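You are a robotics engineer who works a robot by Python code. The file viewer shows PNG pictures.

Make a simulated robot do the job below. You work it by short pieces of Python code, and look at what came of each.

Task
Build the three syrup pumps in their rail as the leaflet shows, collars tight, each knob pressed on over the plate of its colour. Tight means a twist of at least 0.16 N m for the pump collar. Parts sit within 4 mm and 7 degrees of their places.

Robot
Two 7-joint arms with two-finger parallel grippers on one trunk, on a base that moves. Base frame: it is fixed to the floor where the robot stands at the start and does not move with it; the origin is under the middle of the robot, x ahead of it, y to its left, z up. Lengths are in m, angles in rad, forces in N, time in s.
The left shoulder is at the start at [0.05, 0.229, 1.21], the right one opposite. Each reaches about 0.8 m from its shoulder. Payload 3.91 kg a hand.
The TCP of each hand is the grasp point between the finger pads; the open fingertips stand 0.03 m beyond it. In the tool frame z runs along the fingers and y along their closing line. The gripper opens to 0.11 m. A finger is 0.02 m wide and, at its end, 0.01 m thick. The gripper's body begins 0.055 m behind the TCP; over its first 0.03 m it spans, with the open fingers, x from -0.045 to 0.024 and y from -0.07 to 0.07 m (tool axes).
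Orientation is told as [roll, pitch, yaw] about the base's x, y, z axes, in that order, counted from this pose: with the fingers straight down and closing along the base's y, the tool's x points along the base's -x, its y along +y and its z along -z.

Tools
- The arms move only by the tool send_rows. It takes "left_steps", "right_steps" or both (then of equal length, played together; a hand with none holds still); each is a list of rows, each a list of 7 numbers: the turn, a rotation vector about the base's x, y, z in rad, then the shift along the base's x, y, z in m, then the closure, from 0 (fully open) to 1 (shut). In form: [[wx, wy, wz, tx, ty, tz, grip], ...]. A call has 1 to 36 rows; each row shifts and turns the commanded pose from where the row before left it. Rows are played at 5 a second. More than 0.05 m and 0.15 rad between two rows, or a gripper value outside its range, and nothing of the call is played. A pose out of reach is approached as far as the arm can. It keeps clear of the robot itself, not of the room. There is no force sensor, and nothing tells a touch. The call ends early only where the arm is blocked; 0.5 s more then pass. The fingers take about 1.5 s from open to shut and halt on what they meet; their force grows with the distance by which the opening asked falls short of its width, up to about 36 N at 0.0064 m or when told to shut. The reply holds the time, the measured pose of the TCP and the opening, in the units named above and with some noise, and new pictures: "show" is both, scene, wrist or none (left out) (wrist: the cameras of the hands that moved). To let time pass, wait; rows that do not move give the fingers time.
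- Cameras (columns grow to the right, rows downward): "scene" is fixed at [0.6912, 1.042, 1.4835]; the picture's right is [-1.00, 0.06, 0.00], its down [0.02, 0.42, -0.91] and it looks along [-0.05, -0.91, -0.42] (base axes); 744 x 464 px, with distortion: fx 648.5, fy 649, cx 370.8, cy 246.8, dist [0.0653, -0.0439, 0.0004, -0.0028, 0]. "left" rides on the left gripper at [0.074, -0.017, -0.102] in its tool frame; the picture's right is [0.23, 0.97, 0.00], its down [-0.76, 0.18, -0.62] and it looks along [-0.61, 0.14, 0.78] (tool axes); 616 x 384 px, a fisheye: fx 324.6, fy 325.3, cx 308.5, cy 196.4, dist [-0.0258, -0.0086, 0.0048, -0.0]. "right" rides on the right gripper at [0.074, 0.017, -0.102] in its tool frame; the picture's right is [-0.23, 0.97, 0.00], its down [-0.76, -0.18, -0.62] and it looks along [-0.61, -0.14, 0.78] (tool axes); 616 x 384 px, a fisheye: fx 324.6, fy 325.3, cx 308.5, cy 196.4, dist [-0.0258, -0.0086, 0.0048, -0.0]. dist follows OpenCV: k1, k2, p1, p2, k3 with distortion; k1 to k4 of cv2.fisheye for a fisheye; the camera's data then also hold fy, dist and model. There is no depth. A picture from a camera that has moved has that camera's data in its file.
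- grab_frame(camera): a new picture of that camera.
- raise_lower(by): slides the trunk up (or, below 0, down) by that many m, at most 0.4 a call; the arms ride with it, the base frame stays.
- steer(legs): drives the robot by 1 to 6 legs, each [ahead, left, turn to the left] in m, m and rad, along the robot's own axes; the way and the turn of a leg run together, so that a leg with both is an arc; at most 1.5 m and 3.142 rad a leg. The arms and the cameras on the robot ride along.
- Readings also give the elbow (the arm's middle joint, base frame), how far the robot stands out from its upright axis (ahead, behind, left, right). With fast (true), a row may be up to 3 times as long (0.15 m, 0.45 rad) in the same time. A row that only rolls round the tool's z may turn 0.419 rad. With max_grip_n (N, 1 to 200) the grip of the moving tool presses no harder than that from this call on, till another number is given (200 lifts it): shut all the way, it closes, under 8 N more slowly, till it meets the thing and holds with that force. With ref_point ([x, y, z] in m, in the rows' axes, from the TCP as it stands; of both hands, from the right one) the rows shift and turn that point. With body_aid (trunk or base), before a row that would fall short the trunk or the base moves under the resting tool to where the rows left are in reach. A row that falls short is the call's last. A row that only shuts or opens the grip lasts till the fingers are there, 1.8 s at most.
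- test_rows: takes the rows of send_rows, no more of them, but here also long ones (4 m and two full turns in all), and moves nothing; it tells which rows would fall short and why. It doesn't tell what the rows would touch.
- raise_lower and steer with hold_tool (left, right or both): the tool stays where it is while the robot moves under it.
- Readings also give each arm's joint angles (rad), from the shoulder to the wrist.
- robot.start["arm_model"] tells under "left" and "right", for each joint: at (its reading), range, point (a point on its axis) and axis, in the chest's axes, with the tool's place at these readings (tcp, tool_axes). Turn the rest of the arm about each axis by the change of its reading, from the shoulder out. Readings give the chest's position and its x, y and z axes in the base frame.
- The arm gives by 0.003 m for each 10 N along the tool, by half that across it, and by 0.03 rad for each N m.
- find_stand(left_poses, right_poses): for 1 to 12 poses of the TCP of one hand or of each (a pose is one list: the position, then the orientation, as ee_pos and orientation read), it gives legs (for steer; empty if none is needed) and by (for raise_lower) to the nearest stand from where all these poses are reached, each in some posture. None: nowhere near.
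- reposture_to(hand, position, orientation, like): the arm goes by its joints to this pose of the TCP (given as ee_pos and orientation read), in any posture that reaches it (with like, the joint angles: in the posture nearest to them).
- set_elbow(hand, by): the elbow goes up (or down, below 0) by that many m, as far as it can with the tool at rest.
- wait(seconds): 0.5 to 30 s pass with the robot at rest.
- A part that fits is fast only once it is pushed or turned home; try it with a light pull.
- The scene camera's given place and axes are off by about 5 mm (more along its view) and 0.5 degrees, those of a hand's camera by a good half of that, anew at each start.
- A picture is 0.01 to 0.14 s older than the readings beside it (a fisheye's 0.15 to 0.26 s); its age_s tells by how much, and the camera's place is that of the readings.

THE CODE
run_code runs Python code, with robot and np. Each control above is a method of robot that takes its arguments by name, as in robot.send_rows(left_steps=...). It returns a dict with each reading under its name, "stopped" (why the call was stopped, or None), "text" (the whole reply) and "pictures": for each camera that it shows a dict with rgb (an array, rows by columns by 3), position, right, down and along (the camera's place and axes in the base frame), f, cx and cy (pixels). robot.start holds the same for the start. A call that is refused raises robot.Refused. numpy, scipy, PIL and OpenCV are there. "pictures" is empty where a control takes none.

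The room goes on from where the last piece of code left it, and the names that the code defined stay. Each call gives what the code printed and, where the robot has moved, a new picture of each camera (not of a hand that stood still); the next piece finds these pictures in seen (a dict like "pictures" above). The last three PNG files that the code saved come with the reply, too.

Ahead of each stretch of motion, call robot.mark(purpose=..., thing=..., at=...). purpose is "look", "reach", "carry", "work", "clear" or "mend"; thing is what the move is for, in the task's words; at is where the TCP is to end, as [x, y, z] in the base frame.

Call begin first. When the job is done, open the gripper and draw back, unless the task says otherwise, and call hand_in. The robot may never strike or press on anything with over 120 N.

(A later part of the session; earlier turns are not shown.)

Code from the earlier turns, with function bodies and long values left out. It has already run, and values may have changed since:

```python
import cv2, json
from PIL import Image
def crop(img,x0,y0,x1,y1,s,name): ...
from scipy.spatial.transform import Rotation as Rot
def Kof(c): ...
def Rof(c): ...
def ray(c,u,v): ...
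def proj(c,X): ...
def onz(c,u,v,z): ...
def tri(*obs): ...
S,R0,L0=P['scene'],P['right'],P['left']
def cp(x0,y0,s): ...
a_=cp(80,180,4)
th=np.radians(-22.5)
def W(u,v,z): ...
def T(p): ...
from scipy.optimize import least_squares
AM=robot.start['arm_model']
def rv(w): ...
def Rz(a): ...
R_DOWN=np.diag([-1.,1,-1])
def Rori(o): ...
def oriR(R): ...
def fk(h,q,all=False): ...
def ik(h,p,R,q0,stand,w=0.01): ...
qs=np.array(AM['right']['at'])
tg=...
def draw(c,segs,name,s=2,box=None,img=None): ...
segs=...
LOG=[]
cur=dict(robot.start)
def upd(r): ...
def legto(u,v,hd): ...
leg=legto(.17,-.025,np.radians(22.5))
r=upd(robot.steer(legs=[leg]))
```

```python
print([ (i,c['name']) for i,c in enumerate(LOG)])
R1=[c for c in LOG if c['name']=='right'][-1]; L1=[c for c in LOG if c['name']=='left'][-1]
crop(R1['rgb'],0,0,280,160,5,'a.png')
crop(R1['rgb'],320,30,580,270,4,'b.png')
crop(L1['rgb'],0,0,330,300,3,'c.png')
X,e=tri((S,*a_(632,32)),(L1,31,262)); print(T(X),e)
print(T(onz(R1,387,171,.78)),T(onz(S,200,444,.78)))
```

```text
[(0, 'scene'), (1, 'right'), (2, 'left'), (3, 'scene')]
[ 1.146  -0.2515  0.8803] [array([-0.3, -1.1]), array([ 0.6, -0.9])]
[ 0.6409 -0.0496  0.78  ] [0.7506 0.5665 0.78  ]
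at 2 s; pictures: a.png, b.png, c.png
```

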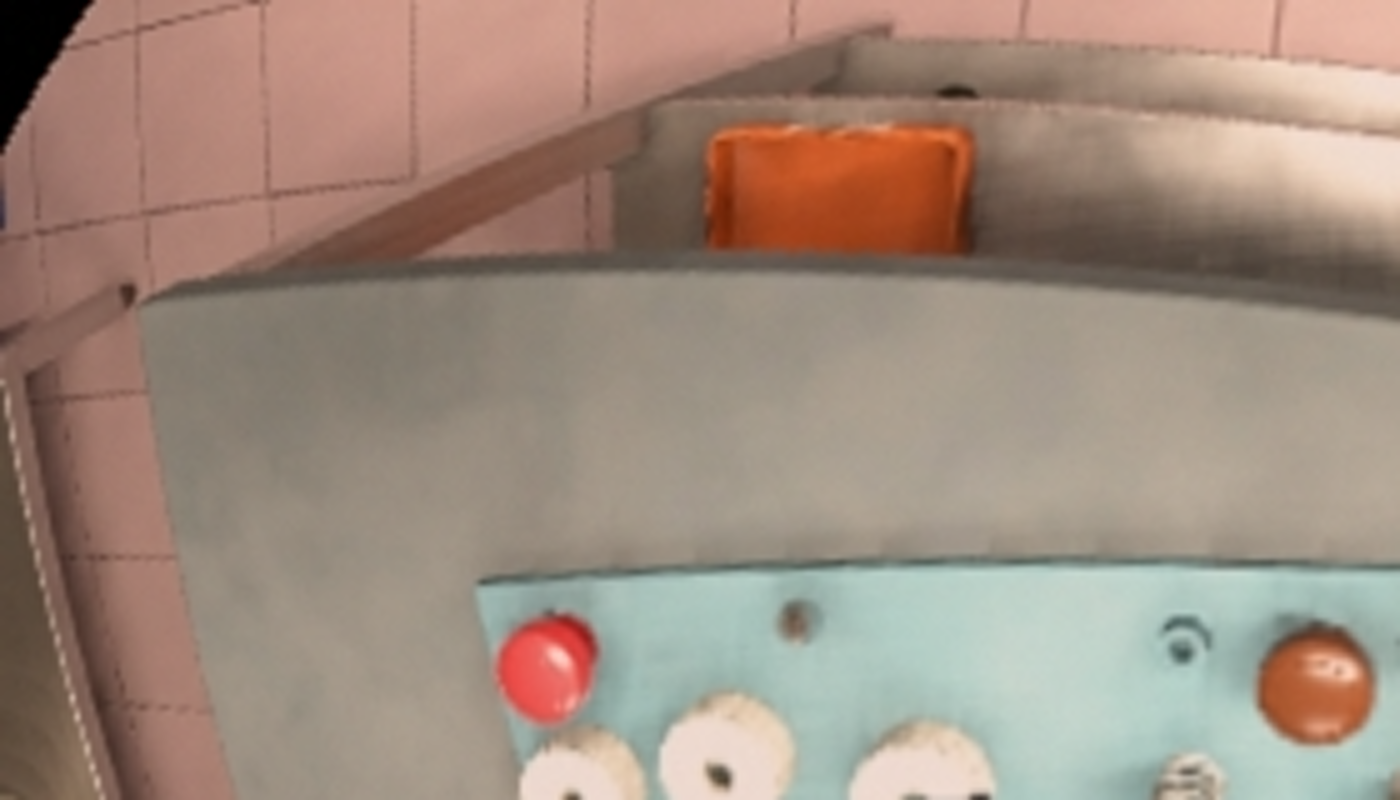

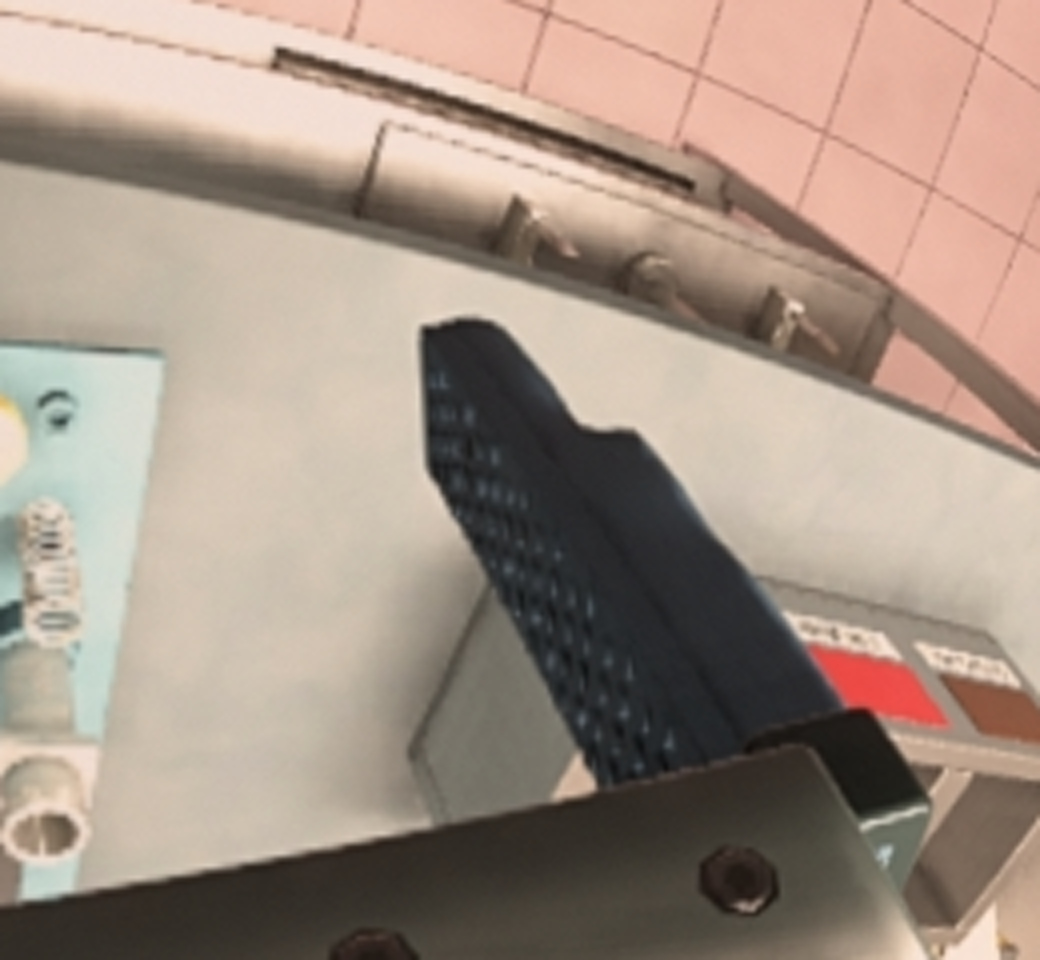

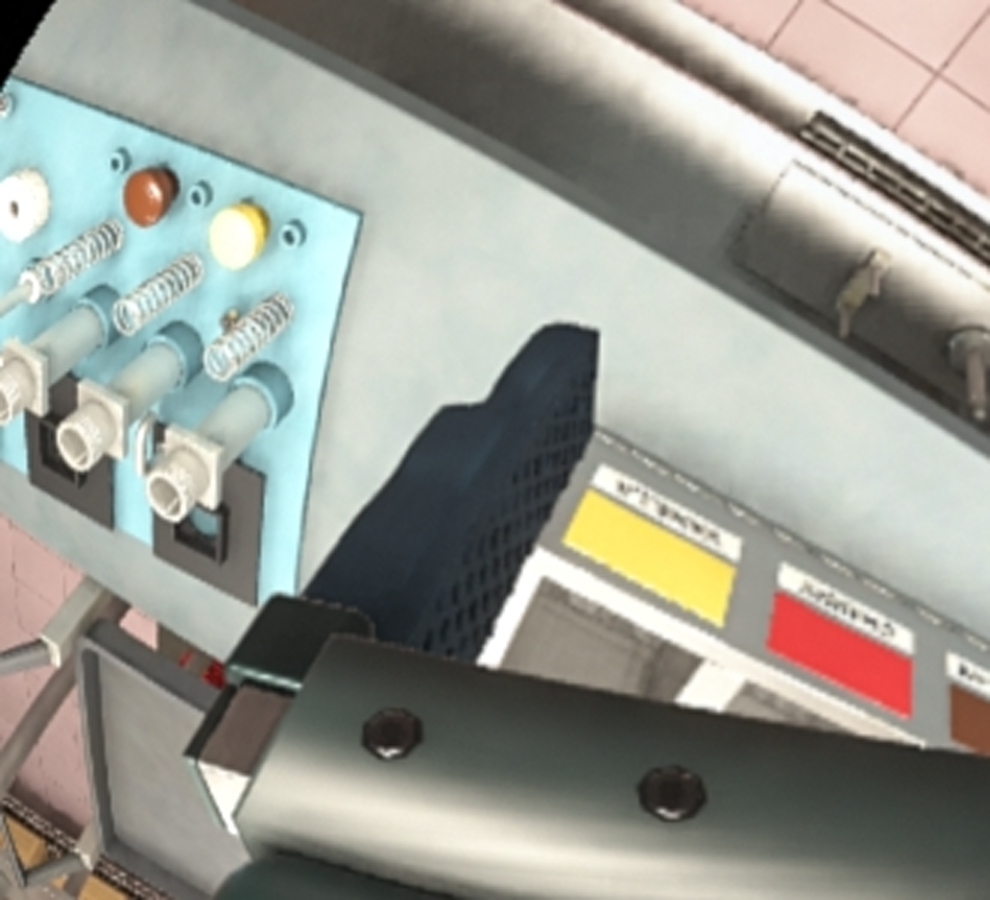

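```python
def snap(cam,n=6,verbose=False):
    fs=[robot.grab_frame(camera=cam)['pictures'][cam] for i in range(n)]
    c=dict(fs[-1]); c['name']=cam
    c['rgbf']=np.mean([f['rgb'].astype(np.float32) for f in fs],0); c['rgb']=np.clip(c['rgbf']+.5,0,255).astype(np.uint8)
    ps=np.array([f['position'] for f in fs]); c['position']=ps.mean(0)
    Rs=Rot.from_matrix(np.array([Rof(f) for f in fs])); Rm=Rs.mean().as_matrix()
    c['right'],c['down'],c['along']=Rm
    if verbose: print(ps.std(0),(Rs*Rs.mean().inv()).as_rotvec().std(0),np.std([f['rgb'].astype(float) for f in fs],0).mean())
    if cam!='scene': c['ee']=np.array(cur[cam+'_ee_pos']); c['ori']=np.array(cur[cam+'_orientation']); c['width']=cur[cam+'_width']
    LOG.append(c); return c
R1=snap('right',8,True); L1=snap('left',8,True)
print(robot.grab_frame(camera='left')['text'])
crop(R1['rgb'],0,0,280,160,5,'a.png')
crop(R1['rgb'],320,30,580,270,4,'b.png')
crop(L1['rgb'],0,0,330,300,3,'c.png')
X,e=tri((S,*a_(632,32)),(L1,31,262)); print(T(X),e)
print(T(onz(R1,387,171,.78)),T(onz(S,200,444,.78)))
```

```text
[0. 0. 0.] [0. 0. 0.] 8.14817684150175
[0. 0. 0.] [0. 0. 0.] 4.19466759371216
taken
[0.9    0.1522 1.049 ] [array([-1.1, -3.1]), array([ 2.5, -3. ])]
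[0.781  0.1638 0.78  ] [0.7506 0.5665 0.78  ]
at 2 s; pictures: a.png, b.png, c.png
```

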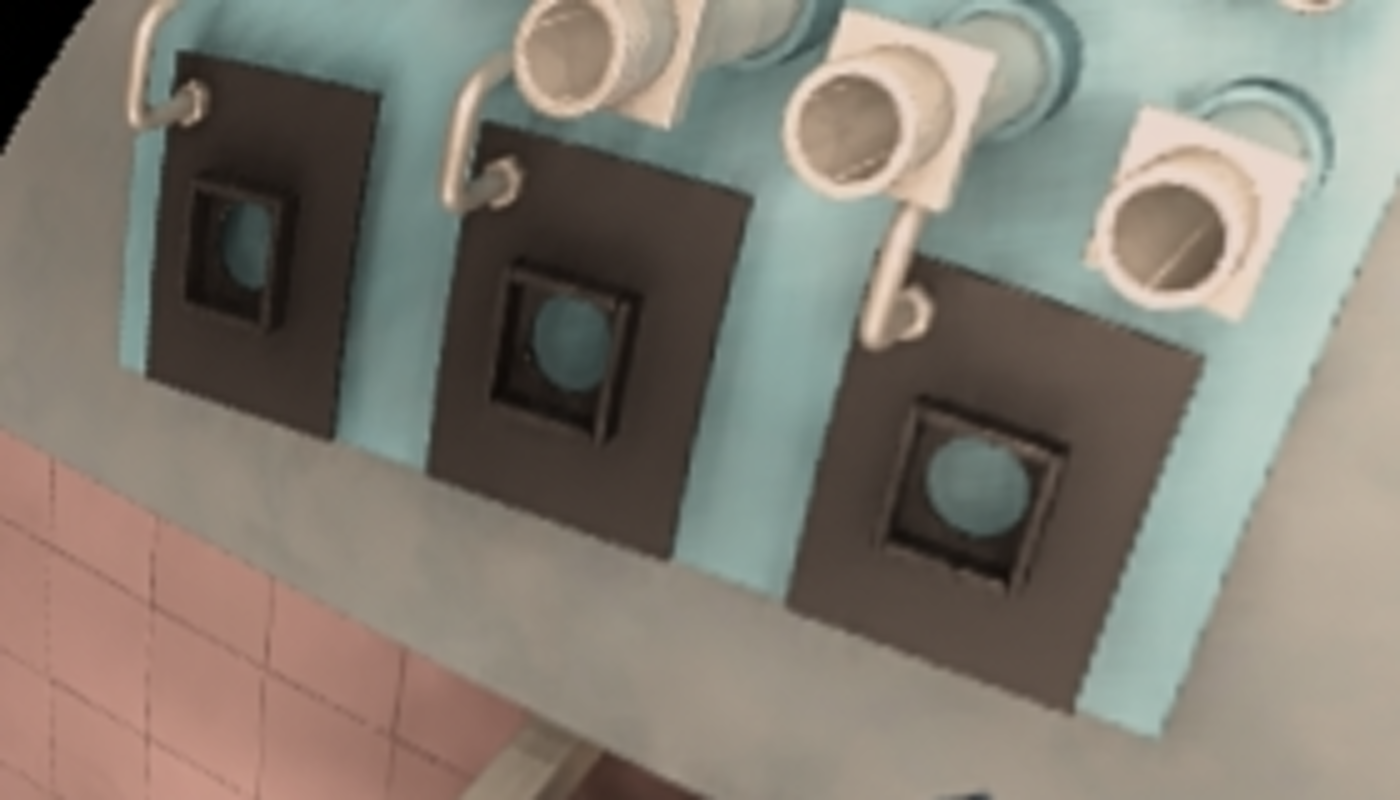

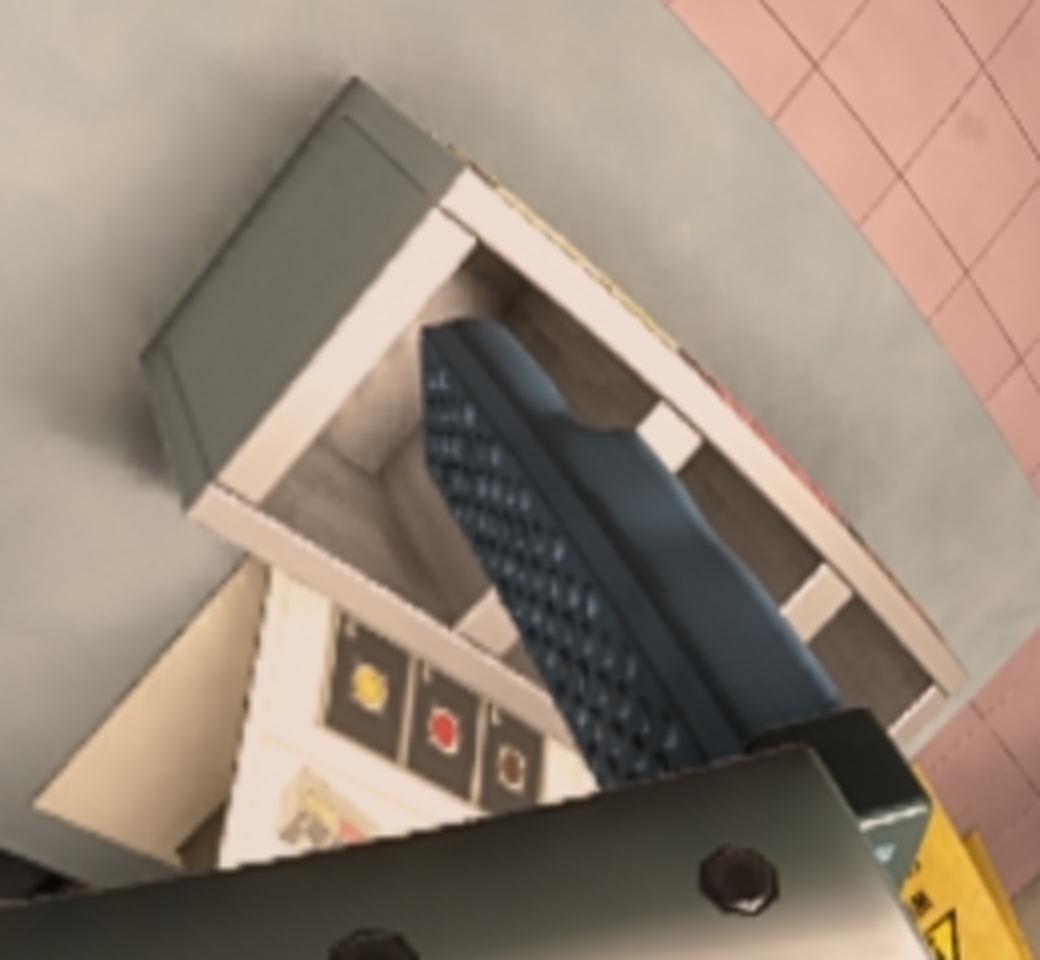

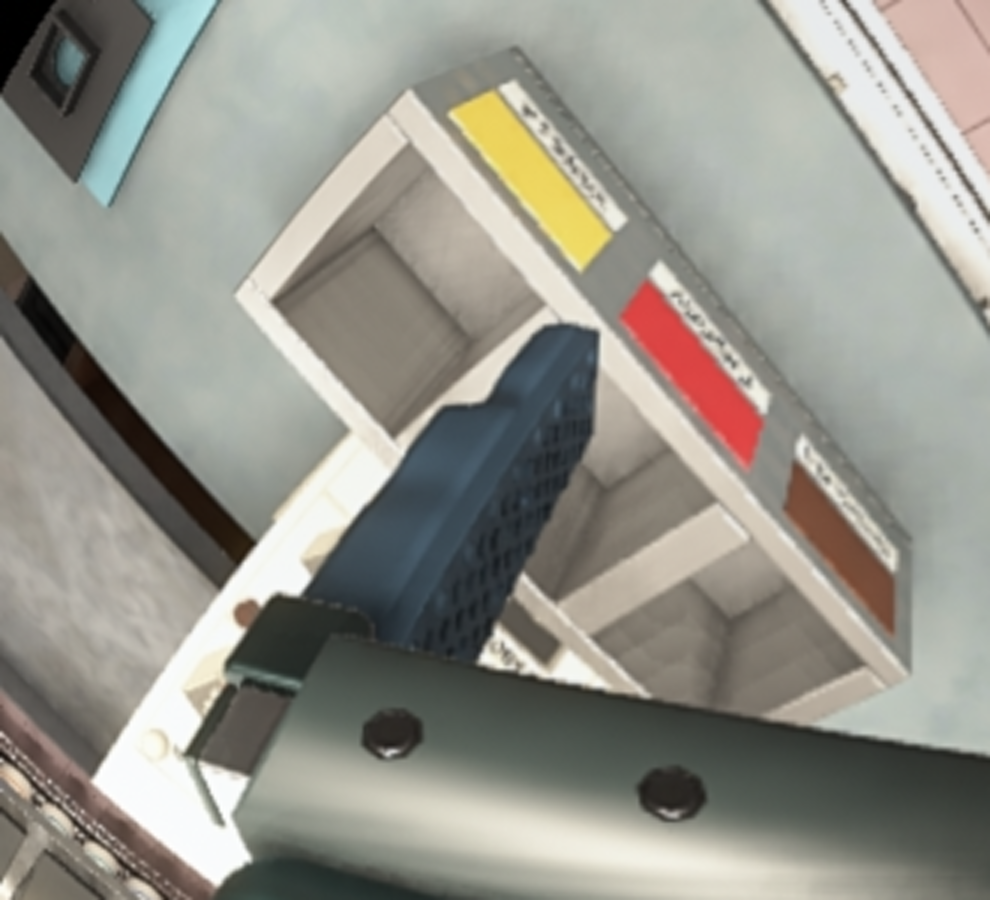

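```python
from scipy.spatial.transform import Slerp
CAMT={'left':(np.array([.074,-.017,-.102]),),'right':(np.array([.074,.017,-.102]),)}
def camoff(c):
    R=Rori(c['ori']); return R.T@(c['position']-c['ee']), Rof(c)@R
for c in LOG:
    if c['name']!='scene': print(c['name'],*camoff(c))
OFF={h:(np.mean([camoff(c)[0] for c in LOG if c['name']==h],0),Rot.from_matrix(np.array([camoff(c)[1] for c in LOG if c['name']==h])).mean().as_matrix()) for h in('left','right')}
def vcam(h,p,R):
    c=dict(L1 if h=='left' else R1); c['position']=p+R@OFF[h][0]; c['right'],c['down'],c['along']=OFF[h][1]@R.T; return c
def RT(yaw,pitch=0,roll=0):
    # yaw in table frame (deg); pitch>0 leans the fingers forward (away from the camera side)
    return Rz(th+np.radians(yaw))@rv([0,-np.radians(pitch),0])@rv([np.radians(roll),0,0])@R_DOWN
def stand():
    c=cur['chest position']; a=cur['chest axes'][0]; return (c[0],c[1],np.arctan2(a[1],a[0]),c[2])
BL,BR,TR=W(.7506,.5665,.78),W(.781,.164,.78),W(.90,.152,1.049); TL=BL+TR-BR
def lf(a,b): return TL+(TR-TL)*a+(BL-TL)*b
segs=[([TL,TR,BR,BL,TL],(255,0,0))]+[([lf(0,b),lf(1,b)],(0,255,0)) for b in(.1,.39,.68)]+[([lf(a,.1),lf(a,.68)],(0,255,0)) for a in(.27,.51,.75)]
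for nm,(yw,pt,wr) in zip('abc',[(18,42,(.615,.30,1.2)),(18,50,(.615,.30,1.19)),(15,55,(.61,.32,1.17))]):
    R=RT(yw,pt); p=W(*wr)+R[:,2]*.19
    print(T(p),ik('left',p,R,np.array(cur['left_joint angles']),stand()))
    draw(vcam('left',p,R),segs,nm+'.png',1)
```

```text
right [ 0.0726  0.017  -0.1022] [[-0.227   0.9738 -0.0019]
 [-0.76   -0.1784 -0.6251]
 [-0.6091 -0.1404  0.7805]]
left [ 0.0747 -0.0193 -0.1025] [[ 0.2281  0.9737  0.0003]
 [-0.7613  0.1786 -0.6234]
 [-0.607   0.1419  0.782 ]]
right [ 0.0736  0.0186 -0.1025] [[-0.2279  0.9737 -0.0015]
 [-0.7623 -0.1793 -0.6219]
 [-0.6058 -0.1406  0.7831]]
left [ 0.075  -0.0187 -0.1024] [[ 0.2272  0.9738 -0.0018]
 [-0.7623  0.1767 -0.6226]
 [-0.606   0.1428  0.7826]]
[0.7359 0.3393 1.0588] (array([ 1.6522, -0.2059, -1.8231,  0.7294, -1.7247,  0.8141, -2.5104]), np.float64(7.786340707377105e-05), np.float64(0.0002227664105719842))
[0.7534 0.345  1.0679] (array([ 1.6535, -0.2133, -1.8781,  0.7262, -1.8233,  0.6729, -2.3986]), np.float64(7.590372083491066e-05), np.float64(0.00016526123141651195))
[0.7603 0.3603 1.061 ] (array([ 1.6181, -0.1845, -1.898 ,  0.7146, -1.8661,  0.5342, -2.4192]), np.float64(7.95124778850264e-05), np.float64(0.00016945023054135955))
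at 2 s; pictures: a.png, b.png, c.png
```

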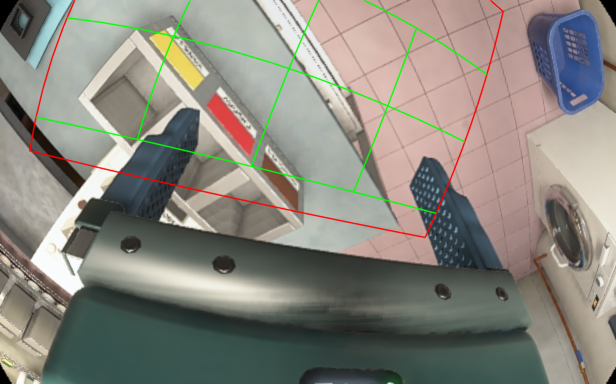

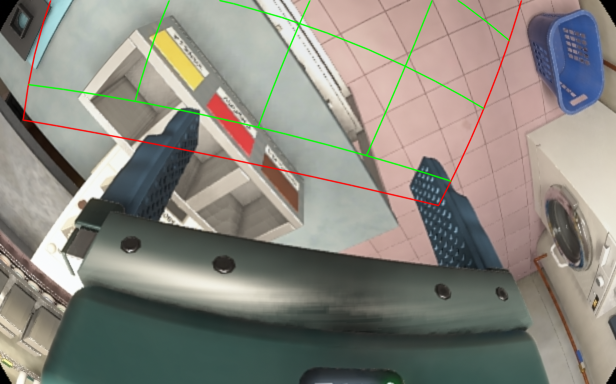

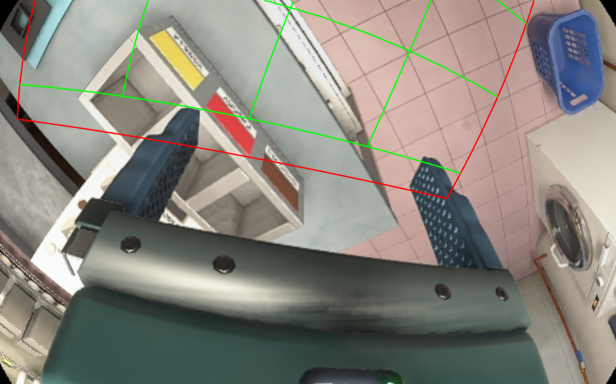

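```python
CMD={h:[np.array(cur[h+'_ee_pos']),Rori(cur[h+'_orientation']),0.] for h in('left','right')}
def g_of(w): return float(np.clip(1-w/.11,0,1))
def ang(Ra,Rb): return np.linalg.norm(Rot.from_matrix(Rb@Ra.T).as_rotvec())
def lerp(A,B,t):
    w=Rot.from_matrix(B[1]@A[1].T).as_rotvec()
    return [A[0]+(B[0]-A[0])*t, rv(w*t)@A[1], A[2]+(B[2]-A[2])*t]
def plan(h,wps,n=None,wmax=.14):
    # wps: (pos,R,grip,speed m/row,blend radius); None keeps the value before
    K=[list(CMD[h])]; sp=[]; bl=[]
    for w in wps:
        w=list(w)+[None]*(5-len(w))
        K.append([K[-1][0] if w[0] is None else np.array(w[0],float),K[-1][1] if w[1] is None else w[1],K[-1][2] if w[2] is None else w[2]])
        sp.append(w[3] or .045); bl.append(w[4] or 0)
    D=[K[0]]; Sp=[]; t0=0
    for i in range(len(K)-1):
        A,B=K[i],K[i+1]; L=np.linalg.norm(B[0]-A[0]); t1=1
        b=bl[i] if i<len(K)-2 else 0
        if b>0:
            L2=np.linalg.norm(K[i+2][0]-B[0]); t1=1-min(b/max(L,1e-6),.5 if i>0 else .9); t2=min(b/max(L2,1e-6),.5)
        for t in np.linspace(t0,t1,40)[1:]: D.append(lerp(A,B,t)); Sp.append(sp[i])
        if b>0:
            A1=lerp(A,B,t1); C1=lerp(B,K[i+2],t2)
            for t in np.linspace(0,1,20)[1:]: D.append(lerp(lerp(A1,B,t),lerp(B,C1,t),t)); Sp.append(sp[i]*(1-t)+sp[i+1]*t)
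            t0=t2
        else: t0=0
    s=np.r_[0,np.cumsum([max(np.linalg.norm(b[0]-a[0])/v,ang(a[1],b[1])/wmax,abs(b[2]-a[2])/.25,1e-9) for a,b,v in zip(D[:-1],D[1:],Sp)])]
    if n is None: n=int(np.ceil(s[-1]-1e-6))+(1 if s[-1]>2 else 0)
    n=max(n,1)
    wt=np.ones(n)
    if n>3: wt[0]=wt[-1]=.5
    tt=np.cumsum(wt)/wt.sum()*s[-1]; out=[]
    for t in tt:
        j=min(max(np.searchsorted(s,t)-1,0),len(D)-2); out.append(lerp(D[j],D[j+1],np.clip((t-s[j])/(s[j+1]-s[j]),0,1)))
    return out
def rows_of(h,poses):
    rows=[];A=CMD[h]
    for B in poses:
        rows.append([*map(float,Rot.from_matrix(B[1]@A[1].T).as_rotvec()),*map(float,B[0]-A[0]),float(np.clip(B[2],0,1))]); A=B
    return rows
def report(h):
    p=np.array(cur[h+'_ee_pos']); R=Rori(cur[h+'_orientation'])
    print(h,'at',T(p),'err mm',np.round(T(p-CMD[h][0])*1e3,1),'rot mrad',np.round(T(Rot.from_matrix(R@CMD[h][1].T).as_rotvec())*1e3,0),'w',cur[h+'_width'],'q',cur[h+'_joint angles'],'chest z',cur['chest position'][2],'t',cur['t'])
def play(P_,**kw):
    n=len(next(iter(P_.values())))
    for i in range(0,n,36):
        r=upd(robot.send_rows(**{h+'_steps':rows_of(h,p[i:i+36]) for h,p in P_.items()},**kw))
        for h,p in P_.items(): CMD[h]=list(p[i:i+36][-1])
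        if r['stopped'] or 'short' in r['text']: print(r['text']); break
    for h in P_: report(h)
    return r
def go(right=None,left=None,test=False,**kw):
    Wp={h:w for h,w in(('right',right),('left',left)) if w}
    n=max(len(plan(h,w)) for h,w in Wp.items())
    P_={h:plan(h,w,n) for h,w in Wp.items()}
    if test:
        for h,p in P_.items(): print(h,n,robot.test_rows(**{h+'_steps':rows_of(h,p[:36])})['text'])
        return
    return play(P_,**kw)
Rl=RT(12,24); pl=W(.59,.31,1.235)+Rl[:,2]*.19
draw(vcam('left',pl,Rl),segs,'a.png',1)
mv=dict(left=[(pl,Rl)],right=[(W(.765,-.16,1.04),RT(-84))])
go(**mv,test=True)
```

```text
right 18 every row is in reach
left 18 every row is in reach
at 2 s; pictures: scene, a.png
```

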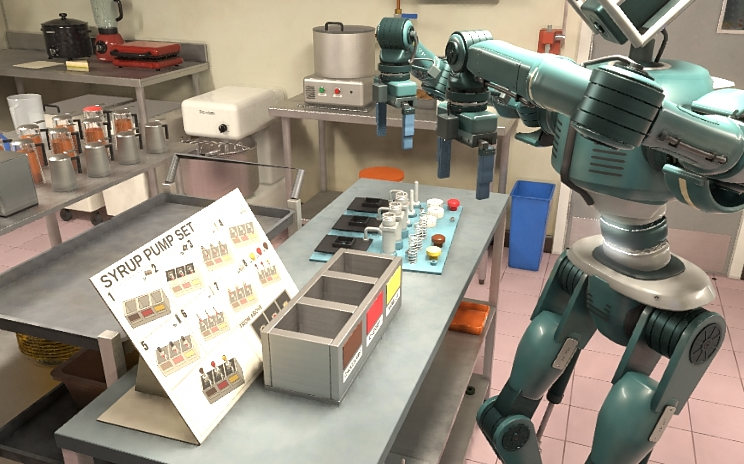

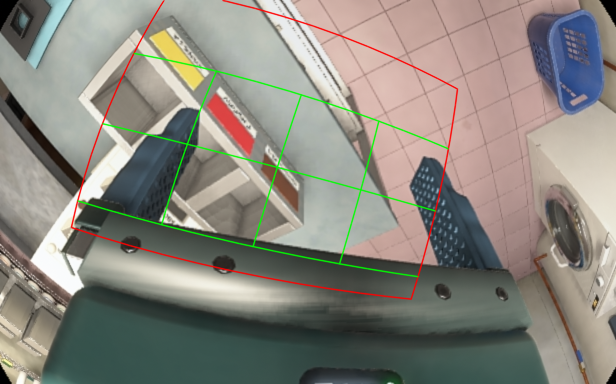

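```python
Rl=RT(8,33); pl=W(.61,.32,1.215)+Rl[:,2]*.19
mv=dict(left=[(pl,Rl)],right=[(W(.765,-.16,1.04),RT(-84))])
go(**mv,test=True)
robot.mark(purpose='look',thing='leaflet and lids',at=list(pl))
r=go(**mv)
L2=snap('left',12); R2=snap('right',12)
crop(L2['rgb'],40,0,520,280,3,'a.png'); crop(R2['rgb'],100,0,616,260,3,'b.png')
```

```text
right 18 every row is in reach
left 18 every row is in reach
right at [ 0.7656 -0.159   1.0417] err mm [0.6 1.  1.7] rot mrad [ 1.  6. -3.] w 0.11 q [0.691, 1.752, -0.742, 1.85, -1.443, 1.496, -0.74] chest z 1.2107 t 6.2
left at [0.7111 0.3338 1.0557] err mm [-1.4 -0.6  0. ] rot mrad [-1. -0.  2.] w 0.1098 q [1.592, -0.155, -1.599, 0.735, -1.696, 1.009, -2.841] chest z 1.2107 t 6.2
at 6 s; pictures: scene, right, left, a.png, b.png
```

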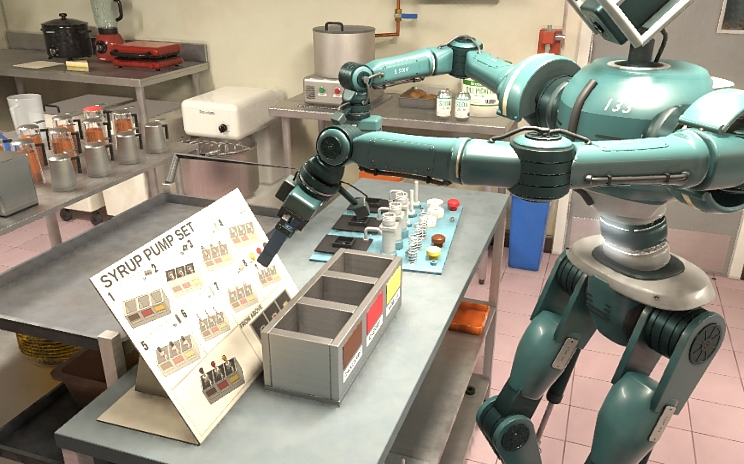

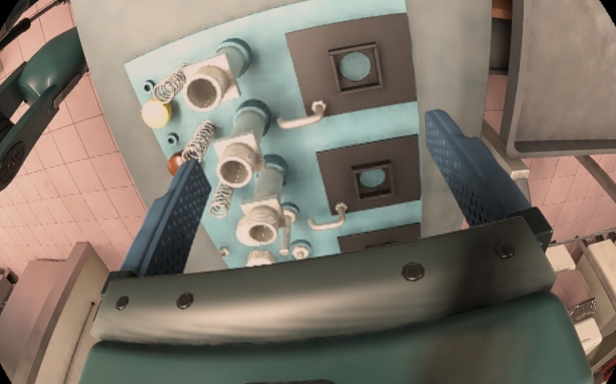

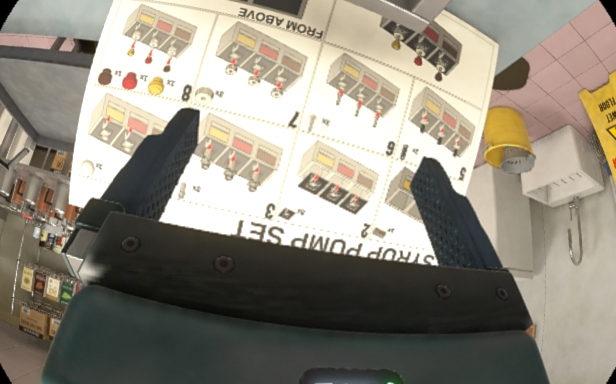

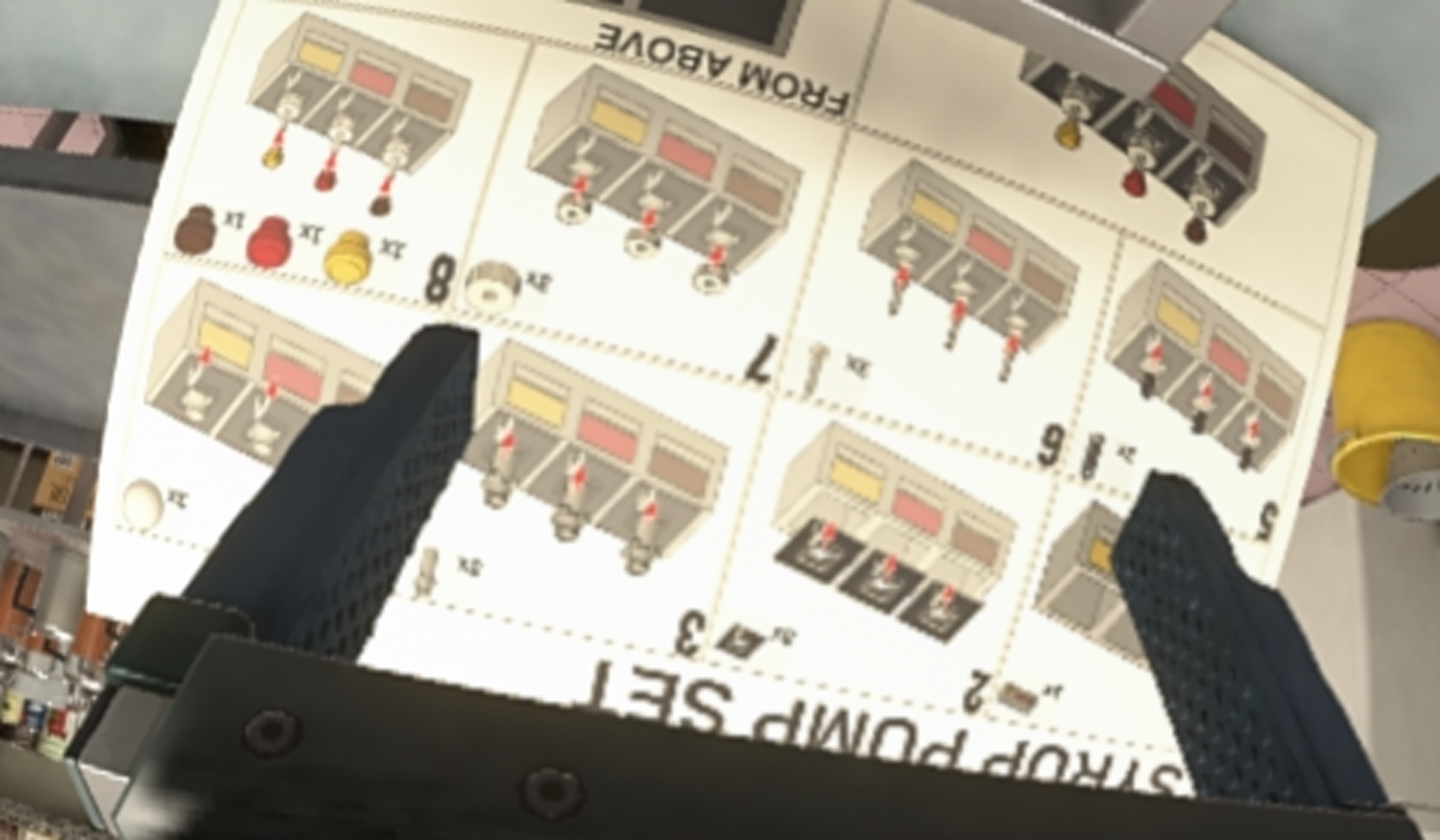

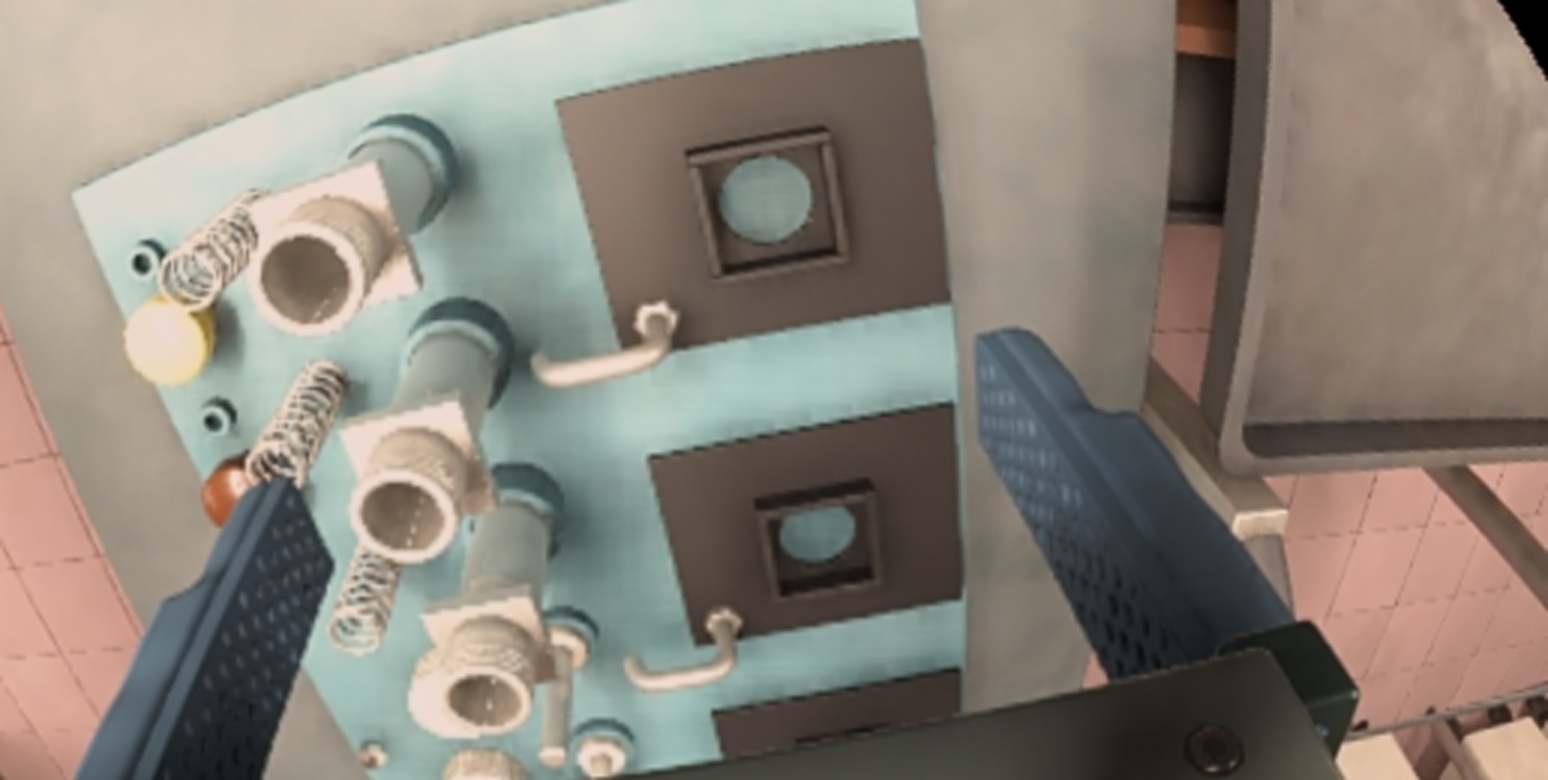

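```python
def rect(c,O,A,B,w,h,img=None):
    a,b=np.meshgrid((np.arange(w)+.5)/w,(np.arange(h)+.5)/h)
    X=O+a[...,None]*A+b[...,None]*B; q=proj(c,X).astype(np.float32)
    im=c.get('rgbf',c['rgb']) if img is None else img
    return np.clip(cv2.remap(im.astype(np.float32),q[...,0],q[...,1],cv2.INTER_LANCZOS4),0,255)
def sharp(im,s=3,k=1.0): return np.clip(im+(im-cv2.GaussianBlur(im,(0,0),s))*k,0,255)
im=sharp(rect(L2,lf(-.02,.05),(TR-TL)*.56,(BL-TL)*.7,1400,1300),5); Image.fromarray(im.astype(np.uint8)).save('a.png')
im=sharp(rect(L2,lf(.47,.05),(TR-TL)*.56,(BL-TL)*.7,1400,1300),5); Image.fromarray(im.astype(np.uint8)).save('b.png')
im=sharp(rect(R1,lf(.45,.6),(TR-TL)*.6,(BL-TL)*.45,1000,600),5); Image.fromarray(im.astype(np.uint8)).save('c.png')
```

```text
at 6 s; pictures: a.png, b.png, c.png
```

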